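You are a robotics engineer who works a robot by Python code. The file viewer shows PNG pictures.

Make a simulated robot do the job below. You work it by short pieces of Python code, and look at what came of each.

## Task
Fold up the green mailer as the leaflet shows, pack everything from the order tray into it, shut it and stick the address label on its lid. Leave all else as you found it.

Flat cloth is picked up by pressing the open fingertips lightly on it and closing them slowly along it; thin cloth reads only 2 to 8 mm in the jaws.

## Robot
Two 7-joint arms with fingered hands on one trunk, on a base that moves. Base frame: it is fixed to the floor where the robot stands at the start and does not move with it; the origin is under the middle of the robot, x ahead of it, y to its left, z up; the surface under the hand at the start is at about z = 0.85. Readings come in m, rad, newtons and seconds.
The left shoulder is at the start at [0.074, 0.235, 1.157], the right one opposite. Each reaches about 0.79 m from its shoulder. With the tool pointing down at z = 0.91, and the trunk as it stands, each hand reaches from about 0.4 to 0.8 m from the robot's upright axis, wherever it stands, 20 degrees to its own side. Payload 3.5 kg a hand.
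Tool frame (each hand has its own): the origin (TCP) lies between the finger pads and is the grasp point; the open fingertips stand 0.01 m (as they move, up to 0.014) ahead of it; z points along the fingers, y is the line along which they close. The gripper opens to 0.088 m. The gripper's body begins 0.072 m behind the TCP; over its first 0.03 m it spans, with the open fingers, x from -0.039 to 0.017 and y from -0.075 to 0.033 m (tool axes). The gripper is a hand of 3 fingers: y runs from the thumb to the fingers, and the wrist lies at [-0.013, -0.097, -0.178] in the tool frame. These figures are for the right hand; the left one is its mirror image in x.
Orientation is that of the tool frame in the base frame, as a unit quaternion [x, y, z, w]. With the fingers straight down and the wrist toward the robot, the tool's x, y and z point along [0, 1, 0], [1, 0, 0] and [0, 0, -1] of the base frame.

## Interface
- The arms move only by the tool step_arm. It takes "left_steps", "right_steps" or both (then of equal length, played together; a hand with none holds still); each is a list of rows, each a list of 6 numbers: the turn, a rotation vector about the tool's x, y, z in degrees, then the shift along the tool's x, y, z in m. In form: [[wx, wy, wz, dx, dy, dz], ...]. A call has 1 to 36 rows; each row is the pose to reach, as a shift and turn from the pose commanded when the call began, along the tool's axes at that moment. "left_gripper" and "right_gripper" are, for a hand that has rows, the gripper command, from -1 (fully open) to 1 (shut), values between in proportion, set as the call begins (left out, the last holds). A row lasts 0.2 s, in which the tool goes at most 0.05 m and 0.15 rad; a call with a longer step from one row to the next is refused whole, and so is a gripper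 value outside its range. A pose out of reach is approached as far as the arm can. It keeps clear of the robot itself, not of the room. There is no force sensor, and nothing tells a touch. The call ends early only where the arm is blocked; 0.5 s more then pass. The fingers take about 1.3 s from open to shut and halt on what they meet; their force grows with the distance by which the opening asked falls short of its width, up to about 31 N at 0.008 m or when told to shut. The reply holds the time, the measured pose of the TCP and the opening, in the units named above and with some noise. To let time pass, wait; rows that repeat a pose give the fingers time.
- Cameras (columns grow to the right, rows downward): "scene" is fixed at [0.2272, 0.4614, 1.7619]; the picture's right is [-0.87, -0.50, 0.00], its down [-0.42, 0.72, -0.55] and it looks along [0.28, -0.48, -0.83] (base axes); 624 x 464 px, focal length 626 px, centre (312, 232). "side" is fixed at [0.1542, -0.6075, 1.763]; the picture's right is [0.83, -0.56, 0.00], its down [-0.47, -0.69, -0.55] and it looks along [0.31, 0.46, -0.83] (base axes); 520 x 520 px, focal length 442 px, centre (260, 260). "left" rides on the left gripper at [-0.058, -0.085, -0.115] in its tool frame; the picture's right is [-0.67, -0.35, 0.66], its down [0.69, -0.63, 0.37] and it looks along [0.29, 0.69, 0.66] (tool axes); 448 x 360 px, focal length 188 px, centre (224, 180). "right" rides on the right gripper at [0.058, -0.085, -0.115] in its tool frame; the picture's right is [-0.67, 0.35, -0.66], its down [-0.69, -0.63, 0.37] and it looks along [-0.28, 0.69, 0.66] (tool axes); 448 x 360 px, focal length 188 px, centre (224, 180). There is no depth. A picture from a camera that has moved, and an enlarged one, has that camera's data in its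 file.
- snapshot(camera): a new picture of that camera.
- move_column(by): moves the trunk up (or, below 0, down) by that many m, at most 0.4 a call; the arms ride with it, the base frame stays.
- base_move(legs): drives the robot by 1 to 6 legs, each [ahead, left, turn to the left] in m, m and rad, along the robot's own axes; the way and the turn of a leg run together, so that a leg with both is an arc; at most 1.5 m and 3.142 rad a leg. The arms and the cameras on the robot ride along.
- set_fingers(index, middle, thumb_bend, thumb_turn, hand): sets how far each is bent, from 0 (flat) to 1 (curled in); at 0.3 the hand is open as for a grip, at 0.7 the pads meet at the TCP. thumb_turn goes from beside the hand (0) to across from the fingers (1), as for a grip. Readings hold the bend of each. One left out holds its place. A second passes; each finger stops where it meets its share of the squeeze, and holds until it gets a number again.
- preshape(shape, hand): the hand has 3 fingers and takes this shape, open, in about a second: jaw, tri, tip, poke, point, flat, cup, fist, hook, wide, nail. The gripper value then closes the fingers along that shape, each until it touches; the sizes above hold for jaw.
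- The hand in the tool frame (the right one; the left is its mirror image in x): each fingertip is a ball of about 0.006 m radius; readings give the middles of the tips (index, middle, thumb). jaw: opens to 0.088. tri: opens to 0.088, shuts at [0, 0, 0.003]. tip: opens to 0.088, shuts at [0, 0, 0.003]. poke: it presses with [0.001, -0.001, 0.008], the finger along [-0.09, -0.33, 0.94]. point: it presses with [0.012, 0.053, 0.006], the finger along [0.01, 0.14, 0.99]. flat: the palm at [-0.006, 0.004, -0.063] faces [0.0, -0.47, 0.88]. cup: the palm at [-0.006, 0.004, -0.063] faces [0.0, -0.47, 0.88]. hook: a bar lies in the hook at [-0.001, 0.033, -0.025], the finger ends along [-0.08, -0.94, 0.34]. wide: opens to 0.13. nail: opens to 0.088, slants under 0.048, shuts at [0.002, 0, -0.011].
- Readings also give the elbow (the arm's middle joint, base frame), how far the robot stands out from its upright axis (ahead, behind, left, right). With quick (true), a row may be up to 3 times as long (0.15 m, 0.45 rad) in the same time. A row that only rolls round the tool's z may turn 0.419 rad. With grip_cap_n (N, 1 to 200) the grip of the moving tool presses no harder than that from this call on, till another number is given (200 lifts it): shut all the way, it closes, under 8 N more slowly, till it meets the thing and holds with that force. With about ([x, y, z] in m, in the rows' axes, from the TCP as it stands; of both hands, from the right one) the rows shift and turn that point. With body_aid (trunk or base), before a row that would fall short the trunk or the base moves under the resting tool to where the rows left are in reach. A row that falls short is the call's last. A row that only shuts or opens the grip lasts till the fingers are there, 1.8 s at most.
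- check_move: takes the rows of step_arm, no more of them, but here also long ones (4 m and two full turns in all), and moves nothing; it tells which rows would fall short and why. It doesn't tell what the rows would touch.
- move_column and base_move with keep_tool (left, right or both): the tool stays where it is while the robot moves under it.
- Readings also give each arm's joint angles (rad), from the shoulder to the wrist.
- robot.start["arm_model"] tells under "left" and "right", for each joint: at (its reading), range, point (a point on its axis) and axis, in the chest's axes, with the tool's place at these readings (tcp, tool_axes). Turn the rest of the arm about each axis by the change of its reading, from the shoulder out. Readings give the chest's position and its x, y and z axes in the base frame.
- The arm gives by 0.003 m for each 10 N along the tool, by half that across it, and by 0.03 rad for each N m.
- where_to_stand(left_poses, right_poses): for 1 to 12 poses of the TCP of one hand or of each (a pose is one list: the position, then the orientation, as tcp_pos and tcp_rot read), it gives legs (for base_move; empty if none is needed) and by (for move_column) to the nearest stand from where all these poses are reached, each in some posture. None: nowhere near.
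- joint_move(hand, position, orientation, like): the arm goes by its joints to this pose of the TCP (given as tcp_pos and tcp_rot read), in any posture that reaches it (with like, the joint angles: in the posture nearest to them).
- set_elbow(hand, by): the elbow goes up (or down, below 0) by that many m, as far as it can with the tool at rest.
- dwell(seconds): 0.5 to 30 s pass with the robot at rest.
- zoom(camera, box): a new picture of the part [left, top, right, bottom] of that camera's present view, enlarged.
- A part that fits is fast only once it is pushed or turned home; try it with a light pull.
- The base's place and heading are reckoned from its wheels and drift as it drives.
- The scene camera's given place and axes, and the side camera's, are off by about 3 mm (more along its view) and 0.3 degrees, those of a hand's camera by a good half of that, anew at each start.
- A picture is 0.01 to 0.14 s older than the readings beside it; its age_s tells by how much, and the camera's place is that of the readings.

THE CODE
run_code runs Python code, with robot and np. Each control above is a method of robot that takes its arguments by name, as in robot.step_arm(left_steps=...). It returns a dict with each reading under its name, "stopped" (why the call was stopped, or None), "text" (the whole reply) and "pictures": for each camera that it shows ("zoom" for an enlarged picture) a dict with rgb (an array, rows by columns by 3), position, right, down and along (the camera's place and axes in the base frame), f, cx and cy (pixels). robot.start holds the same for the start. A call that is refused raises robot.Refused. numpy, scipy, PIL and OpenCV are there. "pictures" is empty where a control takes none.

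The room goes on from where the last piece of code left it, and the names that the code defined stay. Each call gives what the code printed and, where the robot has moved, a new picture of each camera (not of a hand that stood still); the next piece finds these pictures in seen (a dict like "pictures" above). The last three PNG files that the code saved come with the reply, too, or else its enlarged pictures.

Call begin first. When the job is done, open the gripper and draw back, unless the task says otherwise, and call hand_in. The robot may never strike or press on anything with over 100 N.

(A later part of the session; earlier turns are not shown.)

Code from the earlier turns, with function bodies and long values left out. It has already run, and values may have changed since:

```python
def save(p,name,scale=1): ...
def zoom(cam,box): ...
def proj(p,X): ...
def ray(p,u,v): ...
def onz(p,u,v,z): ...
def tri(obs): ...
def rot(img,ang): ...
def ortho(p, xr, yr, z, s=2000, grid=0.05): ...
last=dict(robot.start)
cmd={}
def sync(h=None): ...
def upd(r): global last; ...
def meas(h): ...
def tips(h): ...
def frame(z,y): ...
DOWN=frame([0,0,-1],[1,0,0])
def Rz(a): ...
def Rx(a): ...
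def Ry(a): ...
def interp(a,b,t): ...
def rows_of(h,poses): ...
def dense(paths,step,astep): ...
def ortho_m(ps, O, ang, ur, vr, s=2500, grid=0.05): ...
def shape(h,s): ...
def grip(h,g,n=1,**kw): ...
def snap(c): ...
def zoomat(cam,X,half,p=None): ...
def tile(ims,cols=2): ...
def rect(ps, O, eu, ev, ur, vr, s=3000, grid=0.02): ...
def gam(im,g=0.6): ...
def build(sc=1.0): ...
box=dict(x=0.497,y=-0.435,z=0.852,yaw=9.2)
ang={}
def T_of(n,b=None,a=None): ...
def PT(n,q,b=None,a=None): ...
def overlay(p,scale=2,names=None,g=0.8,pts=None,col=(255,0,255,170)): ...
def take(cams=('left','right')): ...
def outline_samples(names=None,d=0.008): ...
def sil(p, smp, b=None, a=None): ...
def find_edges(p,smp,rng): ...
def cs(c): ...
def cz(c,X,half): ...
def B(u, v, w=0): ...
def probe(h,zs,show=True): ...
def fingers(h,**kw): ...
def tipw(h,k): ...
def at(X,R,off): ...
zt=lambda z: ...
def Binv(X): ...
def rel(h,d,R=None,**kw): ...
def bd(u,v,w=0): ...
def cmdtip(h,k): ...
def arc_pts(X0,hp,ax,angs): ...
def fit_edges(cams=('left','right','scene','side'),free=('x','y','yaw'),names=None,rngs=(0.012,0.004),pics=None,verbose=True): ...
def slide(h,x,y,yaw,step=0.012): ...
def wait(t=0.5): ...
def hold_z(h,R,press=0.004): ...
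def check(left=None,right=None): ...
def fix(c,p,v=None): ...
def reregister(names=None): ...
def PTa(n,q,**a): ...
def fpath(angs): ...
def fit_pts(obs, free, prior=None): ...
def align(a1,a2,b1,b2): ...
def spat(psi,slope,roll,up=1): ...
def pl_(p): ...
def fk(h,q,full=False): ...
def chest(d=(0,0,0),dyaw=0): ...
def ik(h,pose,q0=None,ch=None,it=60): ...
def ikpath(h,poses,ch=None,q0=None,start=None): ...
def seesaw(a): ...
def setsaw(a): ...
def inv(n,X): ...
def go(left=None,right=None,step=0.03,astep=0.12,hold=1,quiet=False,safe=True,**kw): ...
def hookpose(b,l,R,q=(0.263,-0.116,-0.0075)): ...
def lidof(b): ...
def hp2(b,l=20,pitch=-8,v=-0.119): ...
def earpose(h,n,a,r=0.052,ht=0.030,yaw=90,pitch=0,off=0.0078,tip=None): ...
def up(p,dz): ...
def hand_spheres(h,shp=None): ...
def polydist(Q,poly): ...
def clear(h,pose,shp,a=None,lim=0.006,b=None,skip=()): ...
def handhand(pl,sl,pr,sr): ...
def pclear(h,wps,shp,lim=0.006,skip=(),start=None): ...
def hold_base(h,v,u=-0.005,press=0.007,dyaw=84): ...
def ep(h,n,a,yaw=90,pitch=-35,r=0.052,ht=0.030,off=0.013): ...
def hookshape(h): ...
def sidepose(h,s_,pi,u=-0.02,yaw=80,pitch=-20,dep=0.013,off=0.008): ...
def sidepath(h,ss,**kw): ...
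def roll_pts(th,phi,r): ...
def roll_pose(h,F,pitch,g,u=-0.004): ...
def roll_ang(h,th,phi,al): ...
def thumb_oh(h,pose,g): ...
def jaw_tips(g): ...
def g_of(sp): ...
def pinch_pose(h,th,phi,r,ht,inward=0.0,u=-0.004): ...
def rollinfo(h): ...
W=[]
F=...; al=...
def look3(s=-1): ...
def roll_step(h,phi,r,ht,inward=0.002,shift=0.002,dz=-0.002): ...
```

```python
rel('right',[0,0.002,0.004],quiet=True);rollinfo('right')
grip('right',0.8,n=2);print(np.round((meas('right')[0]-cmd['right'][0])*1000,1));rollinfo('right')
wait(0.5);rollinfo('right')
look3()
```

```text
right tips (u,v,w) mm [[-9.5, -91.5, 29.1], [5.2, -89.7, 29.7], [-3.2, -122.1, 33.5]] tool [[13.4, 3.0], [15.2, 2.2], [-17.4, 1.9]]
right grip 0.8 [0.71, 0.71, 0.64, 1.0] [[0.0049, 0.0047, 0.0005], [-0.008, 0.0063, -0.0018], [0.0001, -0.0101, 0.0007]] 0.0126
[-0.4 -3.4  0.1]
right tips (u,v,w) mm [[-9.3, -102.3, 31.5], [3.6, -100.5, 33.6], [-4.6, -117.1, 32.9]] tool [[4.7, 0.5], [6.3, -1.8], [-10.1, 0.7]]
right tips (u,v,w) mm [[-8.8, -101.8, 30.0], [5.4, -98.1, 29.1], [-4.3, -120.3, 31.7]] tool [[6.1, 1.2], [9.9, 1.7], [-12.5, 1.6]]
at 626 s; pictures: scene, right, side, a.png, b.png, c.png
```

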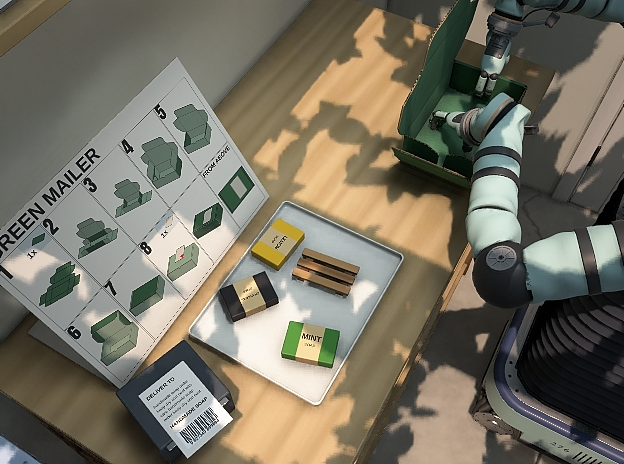

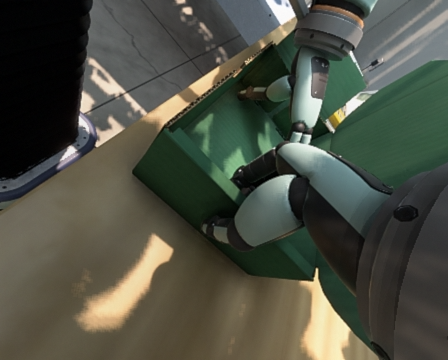

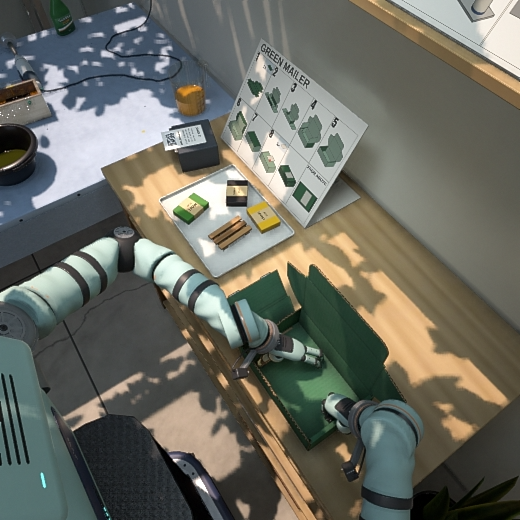

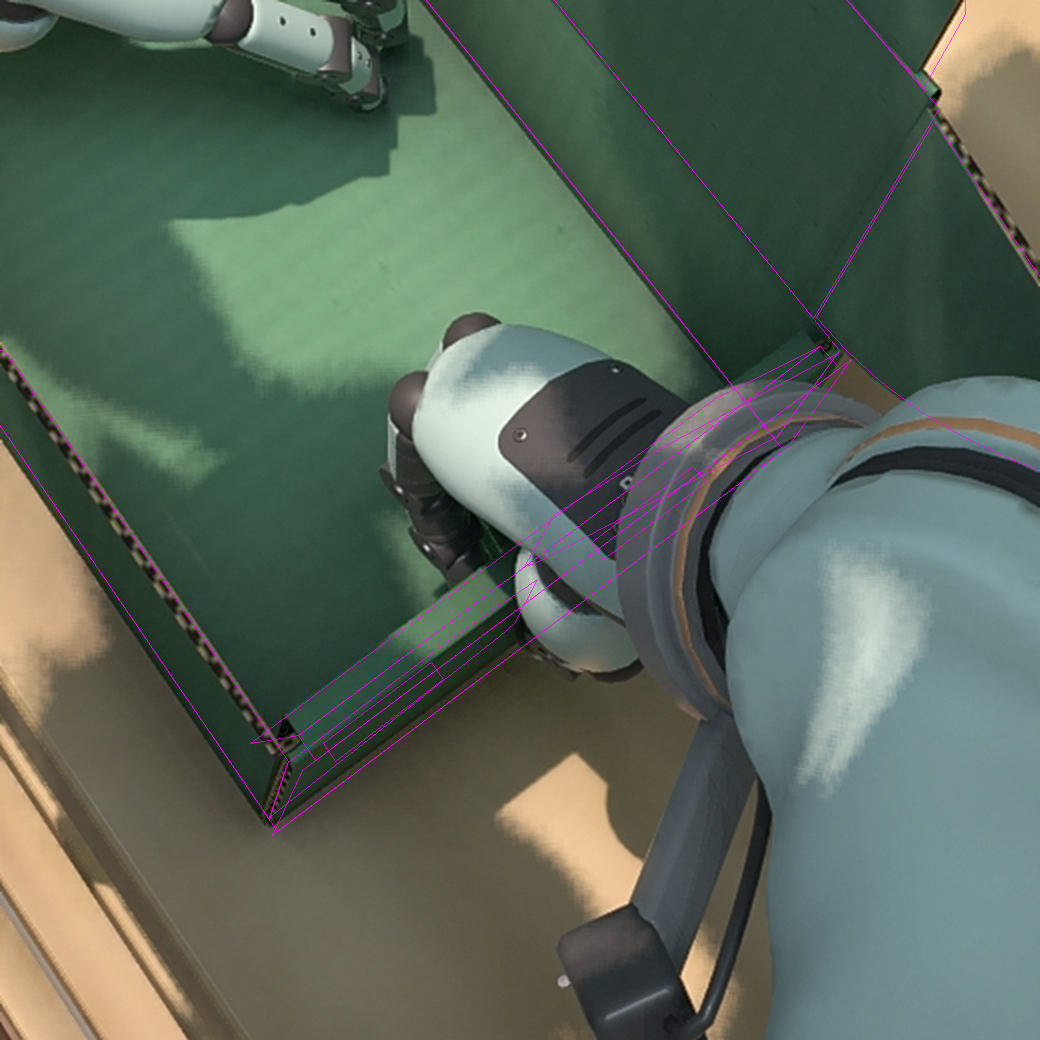

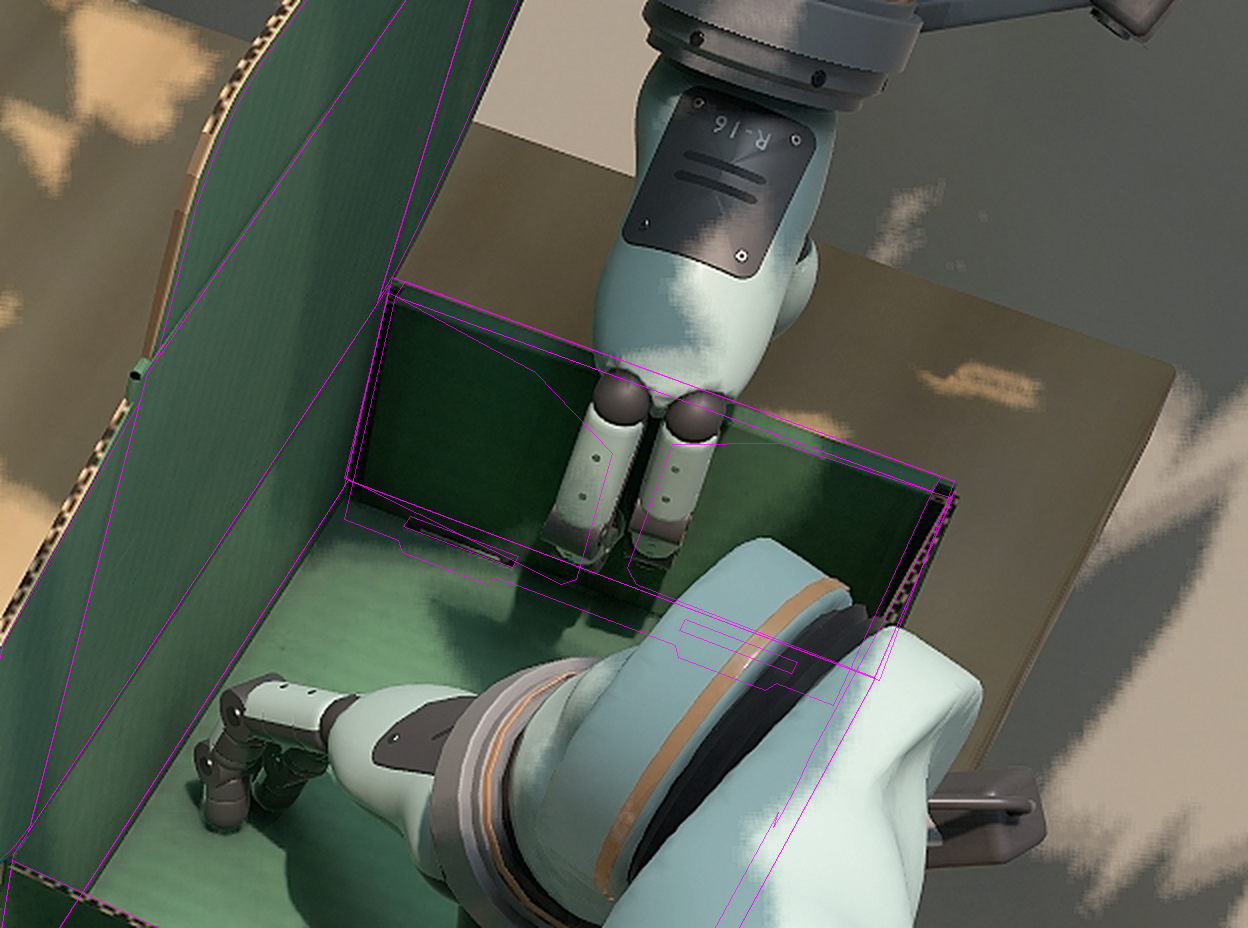

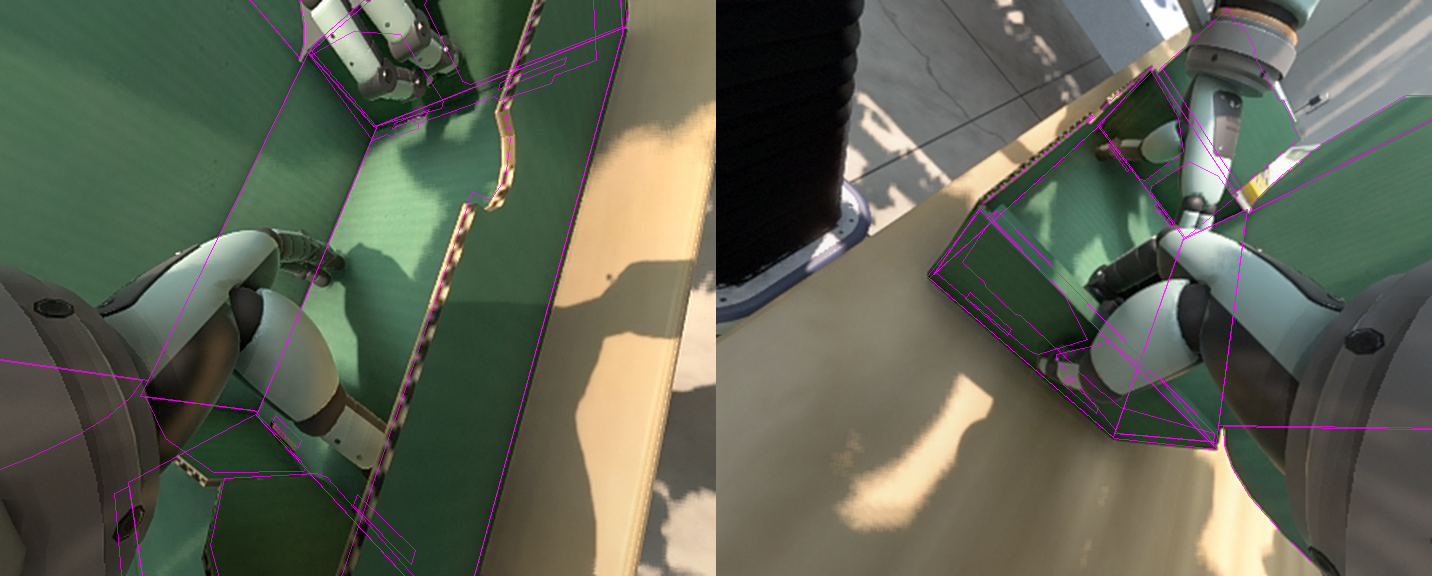

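```python
rel('right',[0,-0.003,0],quiet=True);rollinfo('right')
grip('right',1.0,n=3);print(np.round((meas('right')[0]-cmd['right'][0])*1000,1));rollinfo('right')
wait(0.5);rollinfo('right')
grip('right',0.3,n=3);wait(0.5)
ang.update(sR=90,pR=90,iR=90,feR=90,beR=90,front=90)
look3()
```

```text
right tips (u,v,w) mm [[-8.9, -102.6, 29.9], [5.8, -100.7, 30.8], [-3.9, -120.2, 34.2]] tool [[7.0, 3.1], [8.8, 2.0], [-10.9, 0.8]]
right grip 1.0 [0.7, 0.7, 0.66, 1.0] [[0.0045, 0.0068, 0.0028], [-0.01, 0.0078, 0.0024], [-0.0007, -0.0091, 0.0023]] 0.0046
[ 0.3 -2.5  1.4]
right tips (u,v,w) mm [[-8.2, -102.6, 30.3], [6.3, -101.6, 30.6], [-3.0, -118.3, 32.5]] tool [[6.8, 2.8], [7.8, 2.4], [-9.1, 2.3]]
right tips (u,v,w) mm [[-8.1, -102.6, 30.3], [6.4, -101.5, 30.6], [-2.9, -118.3, 32.5]] tool [[6.8, 2.8], [7.8, 2.4], [-9.1, 2.3]]
right grip 0.3 [0.56, 0.56, 0.56, 1.0] [[0.0051, 0.0213, 0.0028], [-0.0084, 0.0209, 0.0032], [-0.0001, -0.0225, 0.002]] 0.0313
at 631 s; pictures: scene, right, side, a.png, b.png, c.png
```

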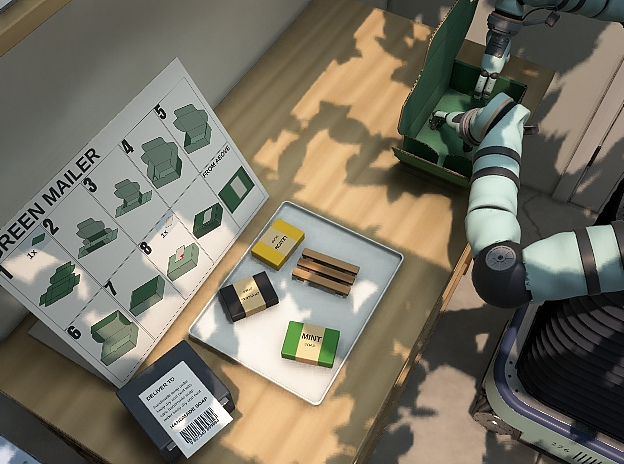

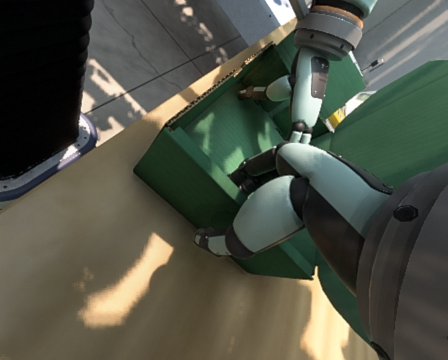

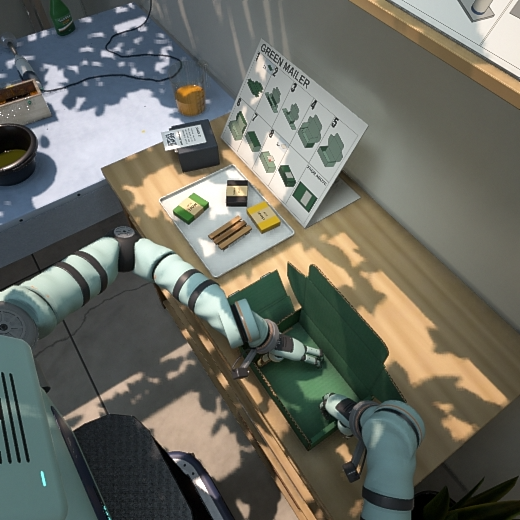

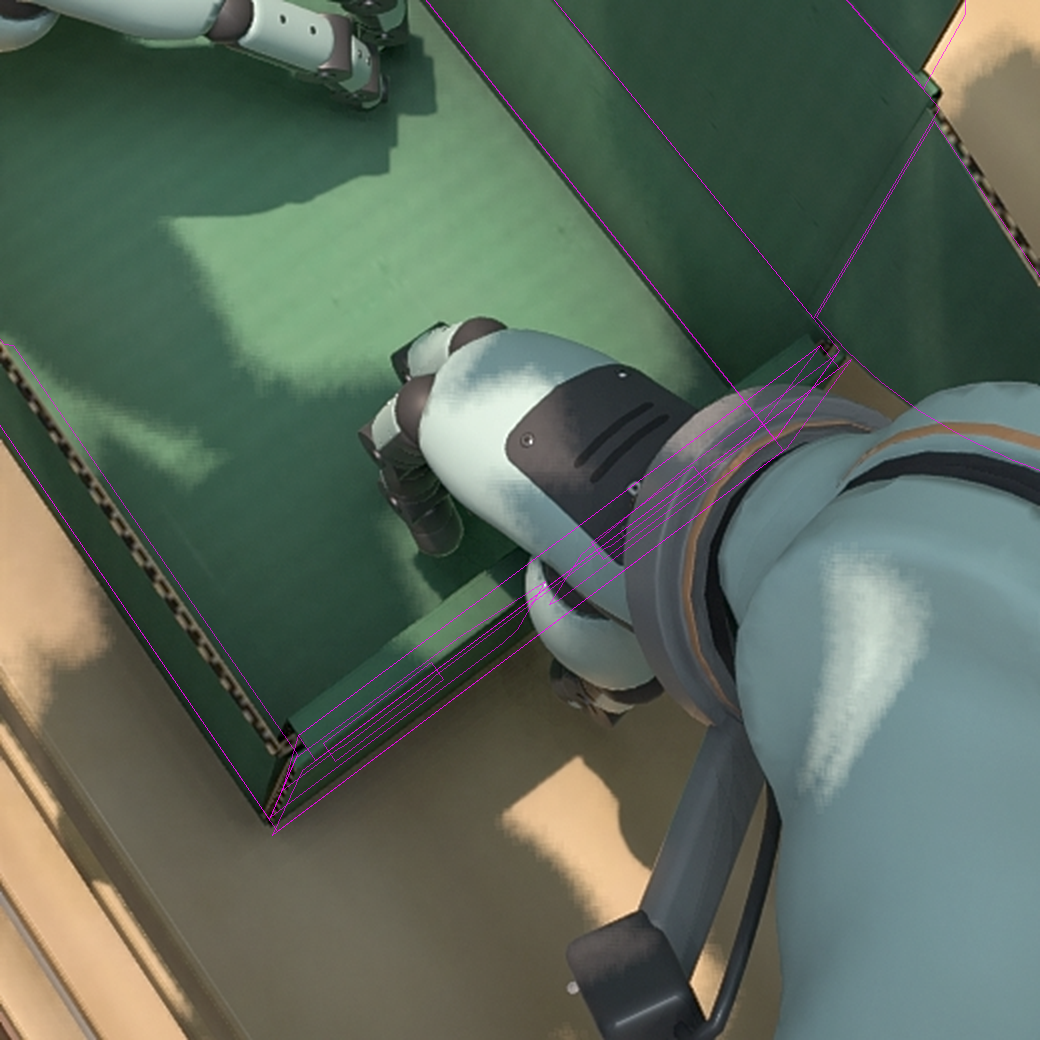

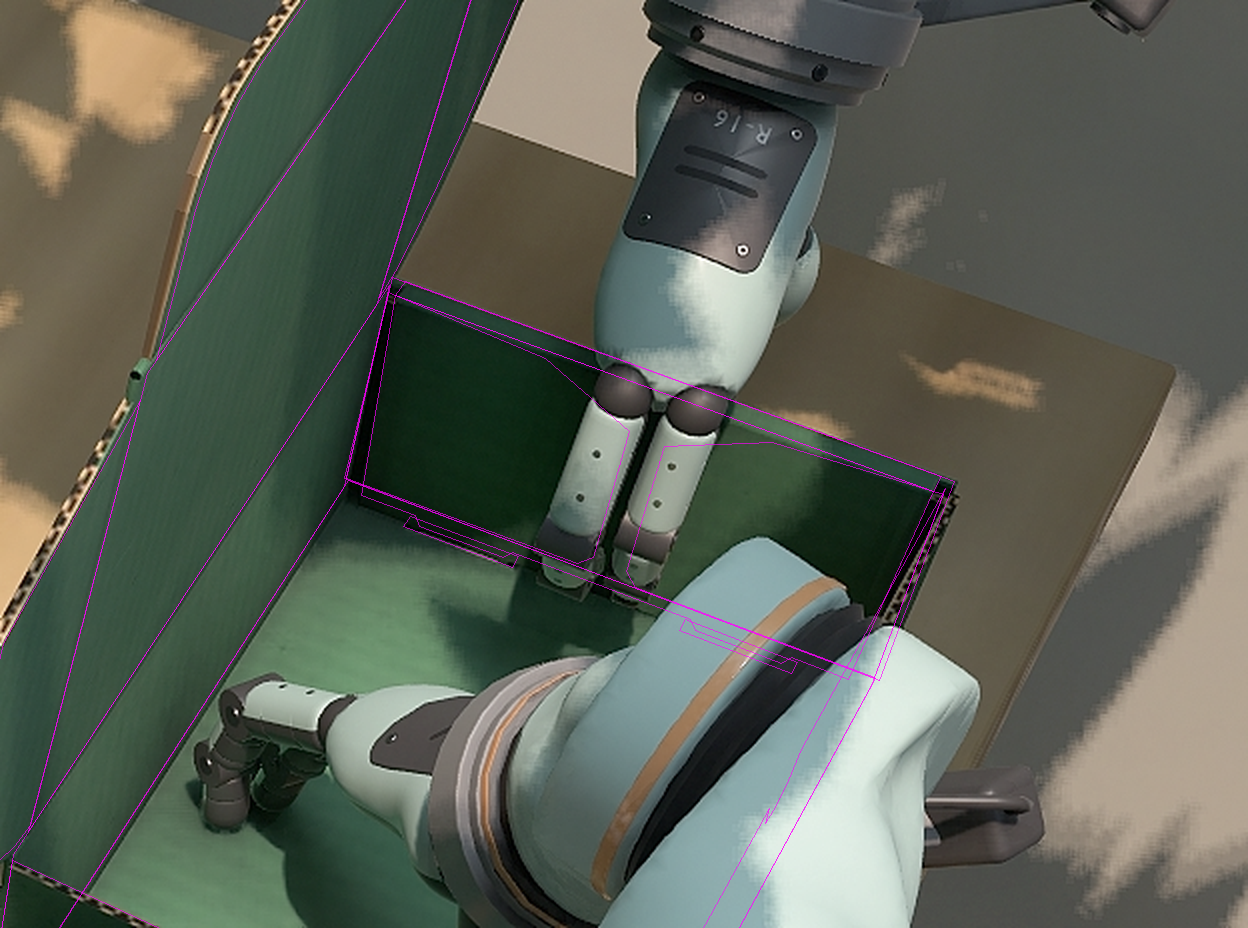

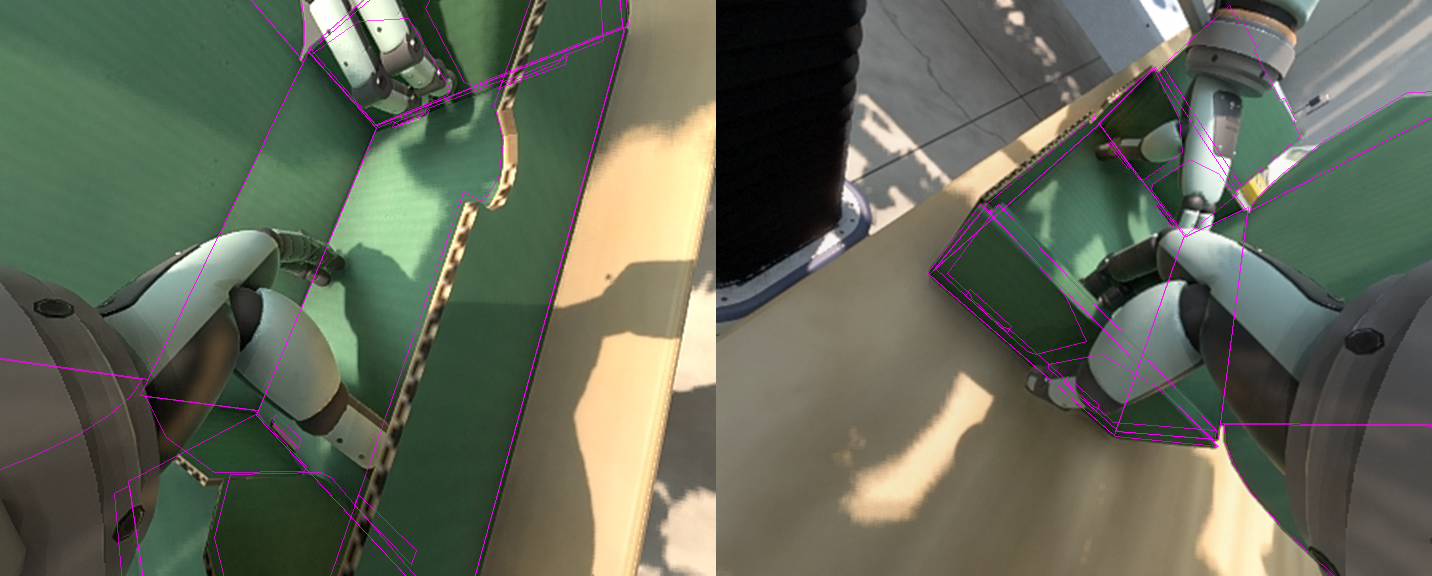

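```python
ang['front']=88
R=cmd['right'][1]
go(right=[(cmd['right'][0]+[0,0,0.07],R),(cmd['right'][0]+[-0.02,-0.02,0.13],Rz(90)*Ry(-5)*DOWN)],quiet=True)
go(left=[(cmd['left'][0]+[0,0,0.03],None),(cmd['left'][0]+[-0.008,0,0.11],None),(B(-0.03,0.08,0.17),Rz(-45)*DOWN)],quiet=True)
pics=fit_edges(free=('x','y','yaw','sL','lid','front'),names=['base','front','back','lid','tuck','dL','dR','sL','sR','pL','iL'],rngs=(0.006,0.004))
z1=cz('side',B(0,0,0.05),100);save(overlay(z1,2),'a.png');z2=cz('scene',B(0,-0.1,0.03),45);save(gam(z2['rgb'],0.6) if 'gam' in globals() else z2['rgb'],'b.png',2)
```

```text
{'x': 0.3918, 'y': -0.4044, 'z': 0.8515, 'yaw': 0.0446, 'pitch': 0.0} {'front': 88.8, 'back': 89.5, 'lid': 4.3, 'feR': 90, 'beR': 90, 'feL': 94, 'beL': 90, 'sL': 53.0, 'pL': 2, 'iL': 2, 'sR': 90, 'pR': 90, 'iR': 90} med 0.62 [24, 22, 36, 60]
at 635 s; pictures: scene, right, left, side, a.png, b.png
```

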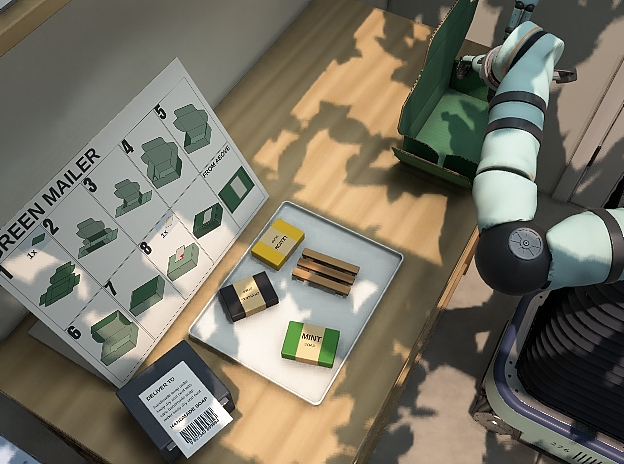

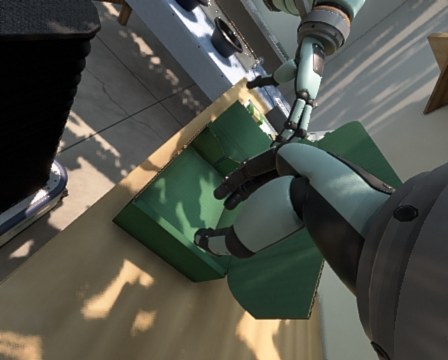

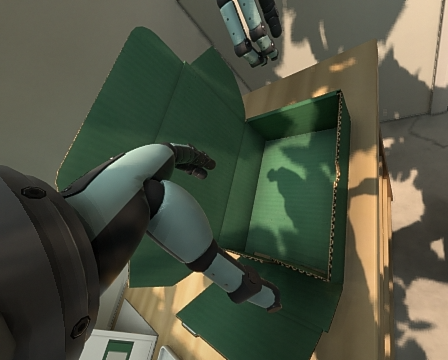

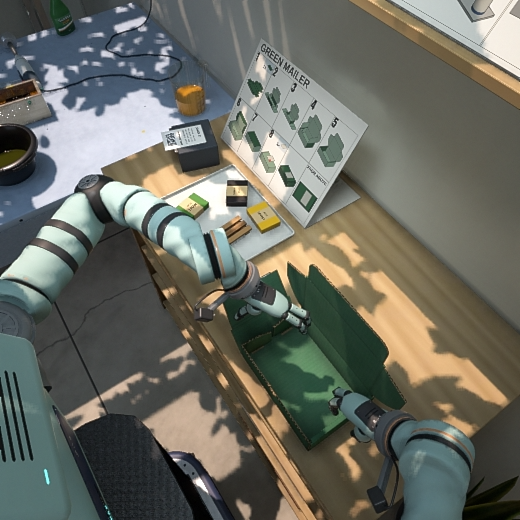

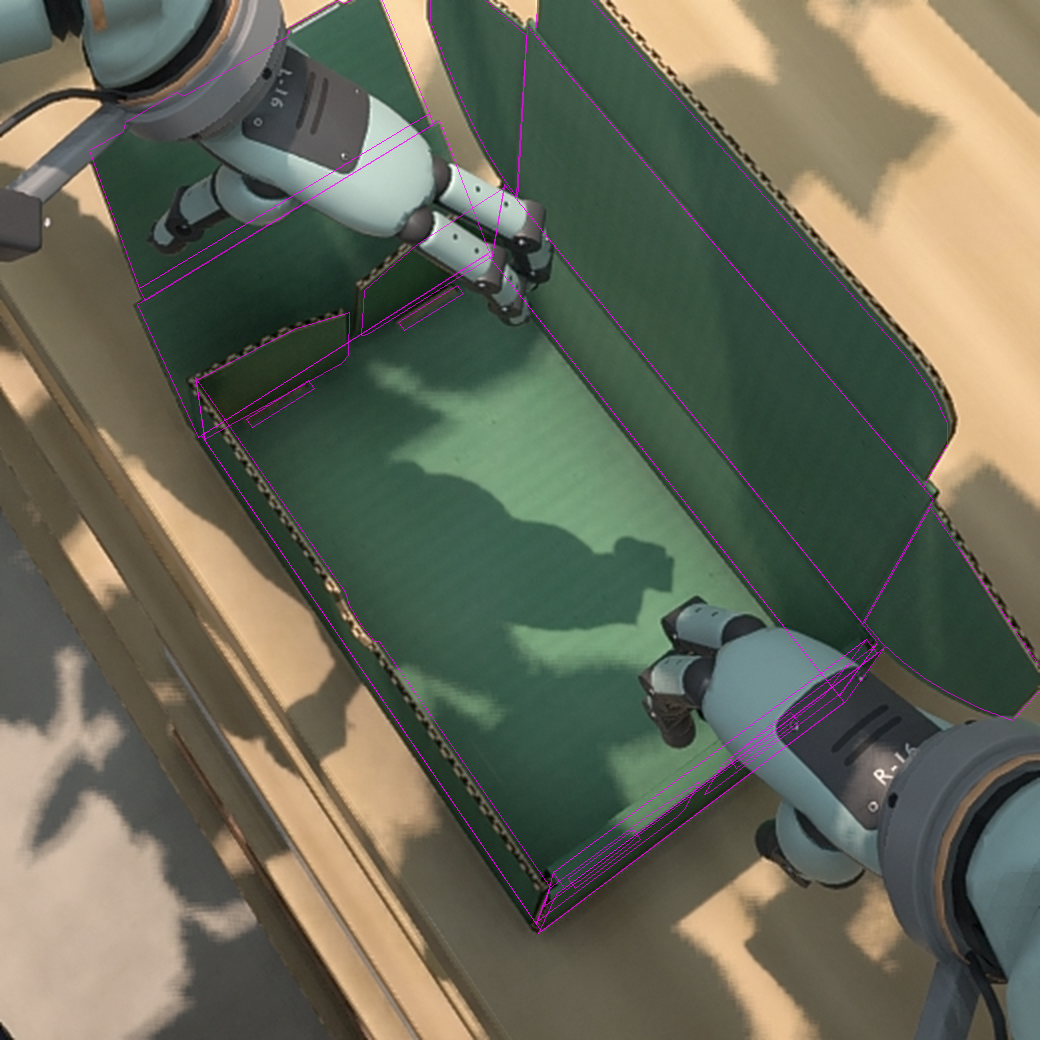

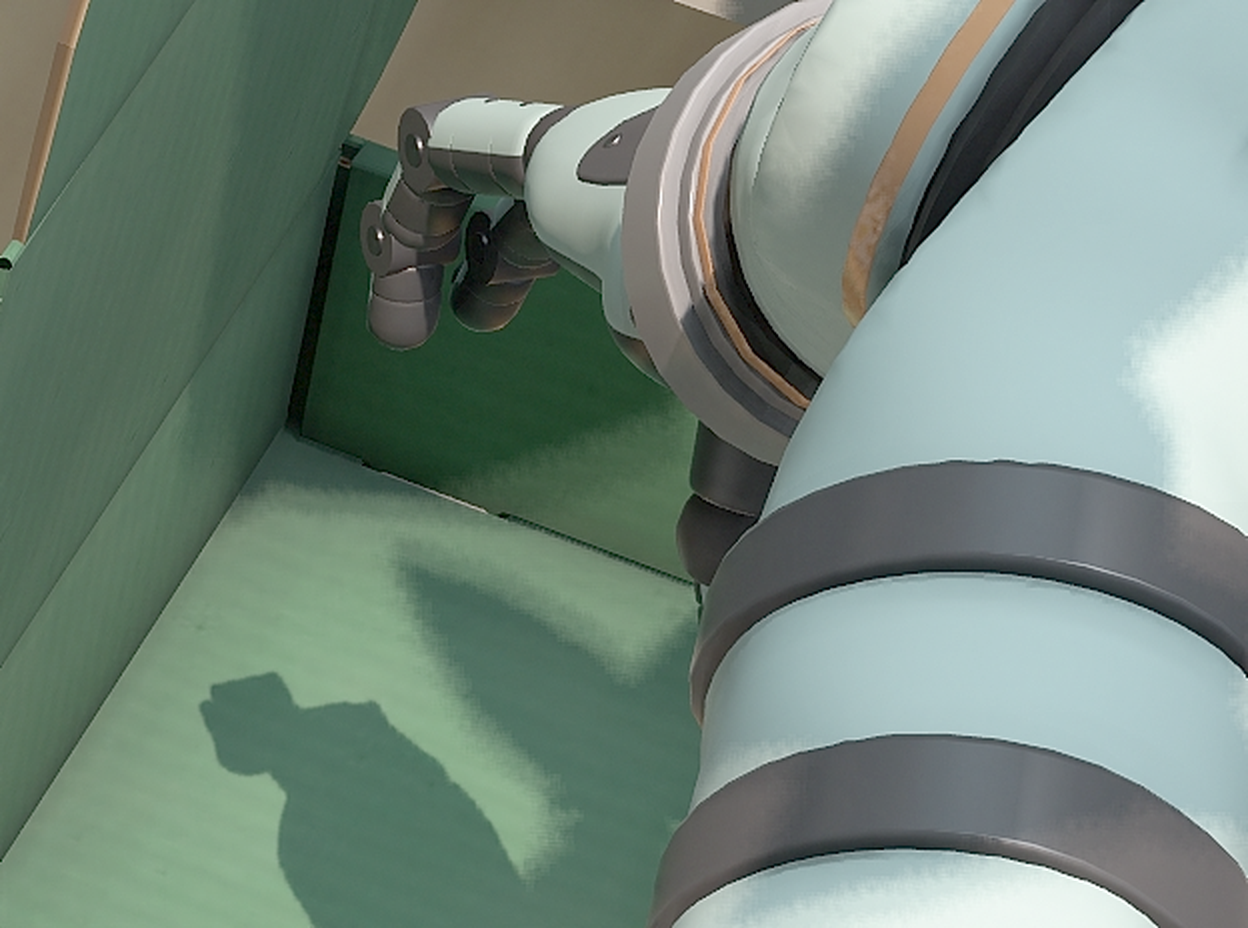

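```python
rel('left',[0,0.03,0.02],quiet=True)
shape('left','jaw');grip('left',-0.4)
F,al=roll_pts(53,4,0.050)
P0=roll_pose('left',F+np.array([0.018,-0.008]),-45,-0.4)
W=[(P0[0]+[-0.01,0.0,0.13],Rz(-90)*Ry(-25)*DOWN),(P0[0]+[0,0.02,0.04],P0[1]),P0]
print(P0[0])
if pclear('left',W,0.0616,lim=0.003): go(left=W)
shape('right','wide');grip('right',-0.72);wait(0.5)
RH=Rz(box['yaw']+35)*DOWN
W=[(B(-0.03,-0.10,0.16),RH),(B(-0.008,-0.045,0.11),RH),(B(-0.003,-0.045,0.02),RH)]
if pclear('right',W,'wide',lim=0.0): go(right=W)
rollinfo('right')
z1=cz('side',B(0,0.05,0.05),110);save(overlay(z1,2),'a.png')
```

```text
left jaw [0.3, 0.29, 0.35, 0.98] [[-0.0046, 0.0491, 0.0023], [0.0092, 0.0509, 0.0031], [-0.0013, -0.051, 0.001]] 0.0828
left grip -0.4 [0.43, 0.43, 0.44, 0.99] [[-0.0053, 0.0353, 0.0038], [0.0093, 0.0356, 0.003], [0.0002, -0.0327, 0.0037]] 0.0586
[ 0.3876 -0.1643  0.9174]
left path clear
left at [ 0.3871 -0.1627  0.9175] err mm [-0.5  1.6  0.1] ang 0.2 w 0.0602
right wide [0.14, 0.17, 0.0, 1.0] [[0.0047, 0.069, -0.0122], [-0.0087, 0.0691, -0.0102], [-0.0007, -0.0689, -0.0113]] 0.129
right grip -0.72 [0.22, 0.22, 0.0, 1.0] [[0.0059, 0.0608, -0.0046], [-0.0098, 0.0614, -0.0039], [-0.0003, -0.0619, -0.0066]] 0.1122
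right path clear
right at [ 0.3857 -0.451   0.8712] err mm [-3.1 -1.6 -0.3] ang 0.3 w 0.1122
right tips (u,v,w) mm [[40.1, -6.6, 24.3], [49.7, -19.1, 23.5], [-56.5, -82.6, 26.4]] tool [[60.8, -4.6], [61.4, -3.9], [-61.9, -6.6]]
at 649 s; pictures: scene, right, left, side, a.png
```

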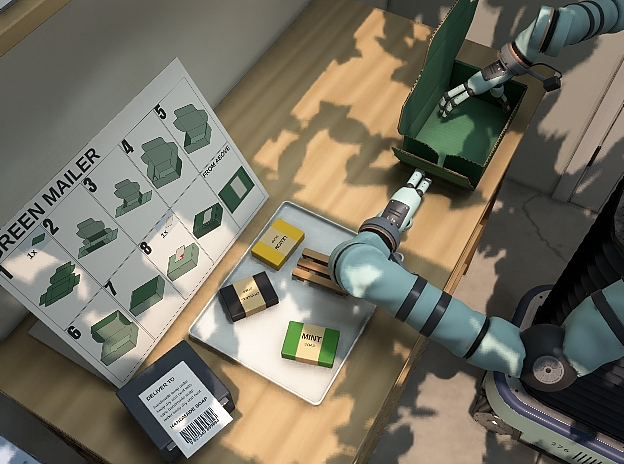

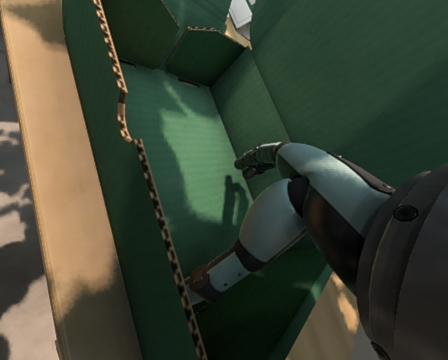

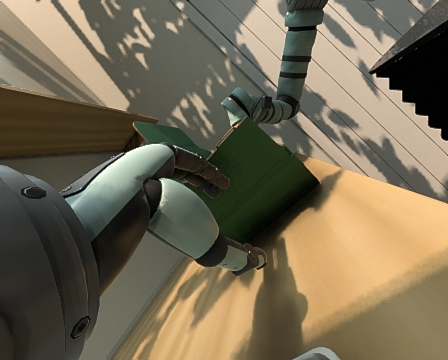

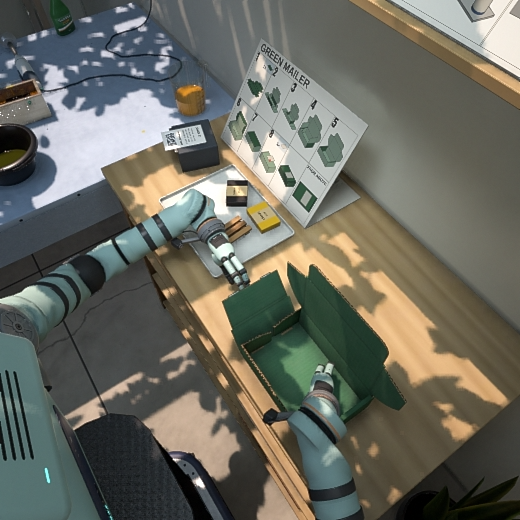

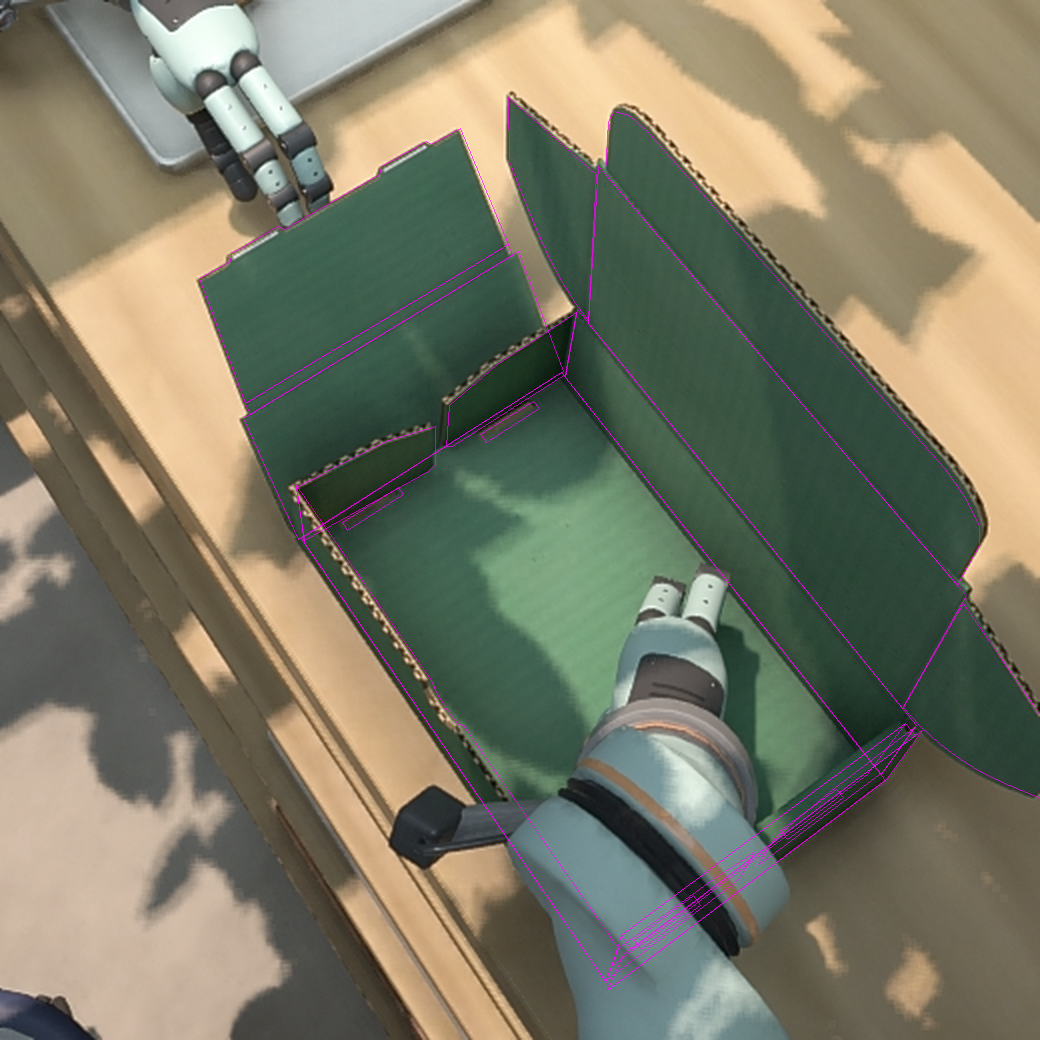

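```python
rel('right',[0.003,0,0],quiet=True)
p=cmd['right'][0].copy();zc=p[2]-(0.025-0.0075)
probe('right',[zc+0.002,zc-0.003,zc-0.0075])
W=[]
for th,phi,pitch in ((53,4,-48),(56,20,-48),(63,26,-46),(71,28,-45),(80,30,-43),(90,35,-40)):
    F,al=roll_pts(th,phi,0.049);W.append(roll_pose('left',F,pitch,-0.4))
go(left=W,step=0.01);rollinfo('left');print(F)
ang.update(roll_ang('left',90,35,17))
look3(1)
```

```text
cmd 0.8560 meas 0.8579 err [-1.2 -3.   1.9] tips z [0.8625 0.8617 0.8646] [ 0.0608  0.0614 -0.0619] [0.22, 0.22, 0.0, 1.0]
cmd 0.8510 meas 0.8539 err [-0.8 -0.9  2.9] tips z [0.8592 0.8597 0.8598] [ 0.0608  0.0621 -0.0619] [0.22, 0.22, 0.0, 1.0]
cmd 0.8465 meas 0.8534 err [-1.7 -0.8  6.9] tips z [0.8591 0.8597 0.8588] [ 0.0608  0.0621 -0.0619] [0.22, 0.22, 0.0, 1.0]
left at [ 0.3881 -0.2815  0.9509] err mm [0.4 1.2 1.6] ang 0.3 w 0.0616
left tips (u,v,w) mm [[-9.2, 92.5, 119.2], [5.2, 92.6, 121.0], [-2.5, 150.6, 73.2]] tool [[36.1, 4.5], [37.1, 3.0], [-38.0, 2.2]]
[0.0915 0.1193]
at 656 s; pictures: scene, right, left, side, a.png, b.png, c.png
```

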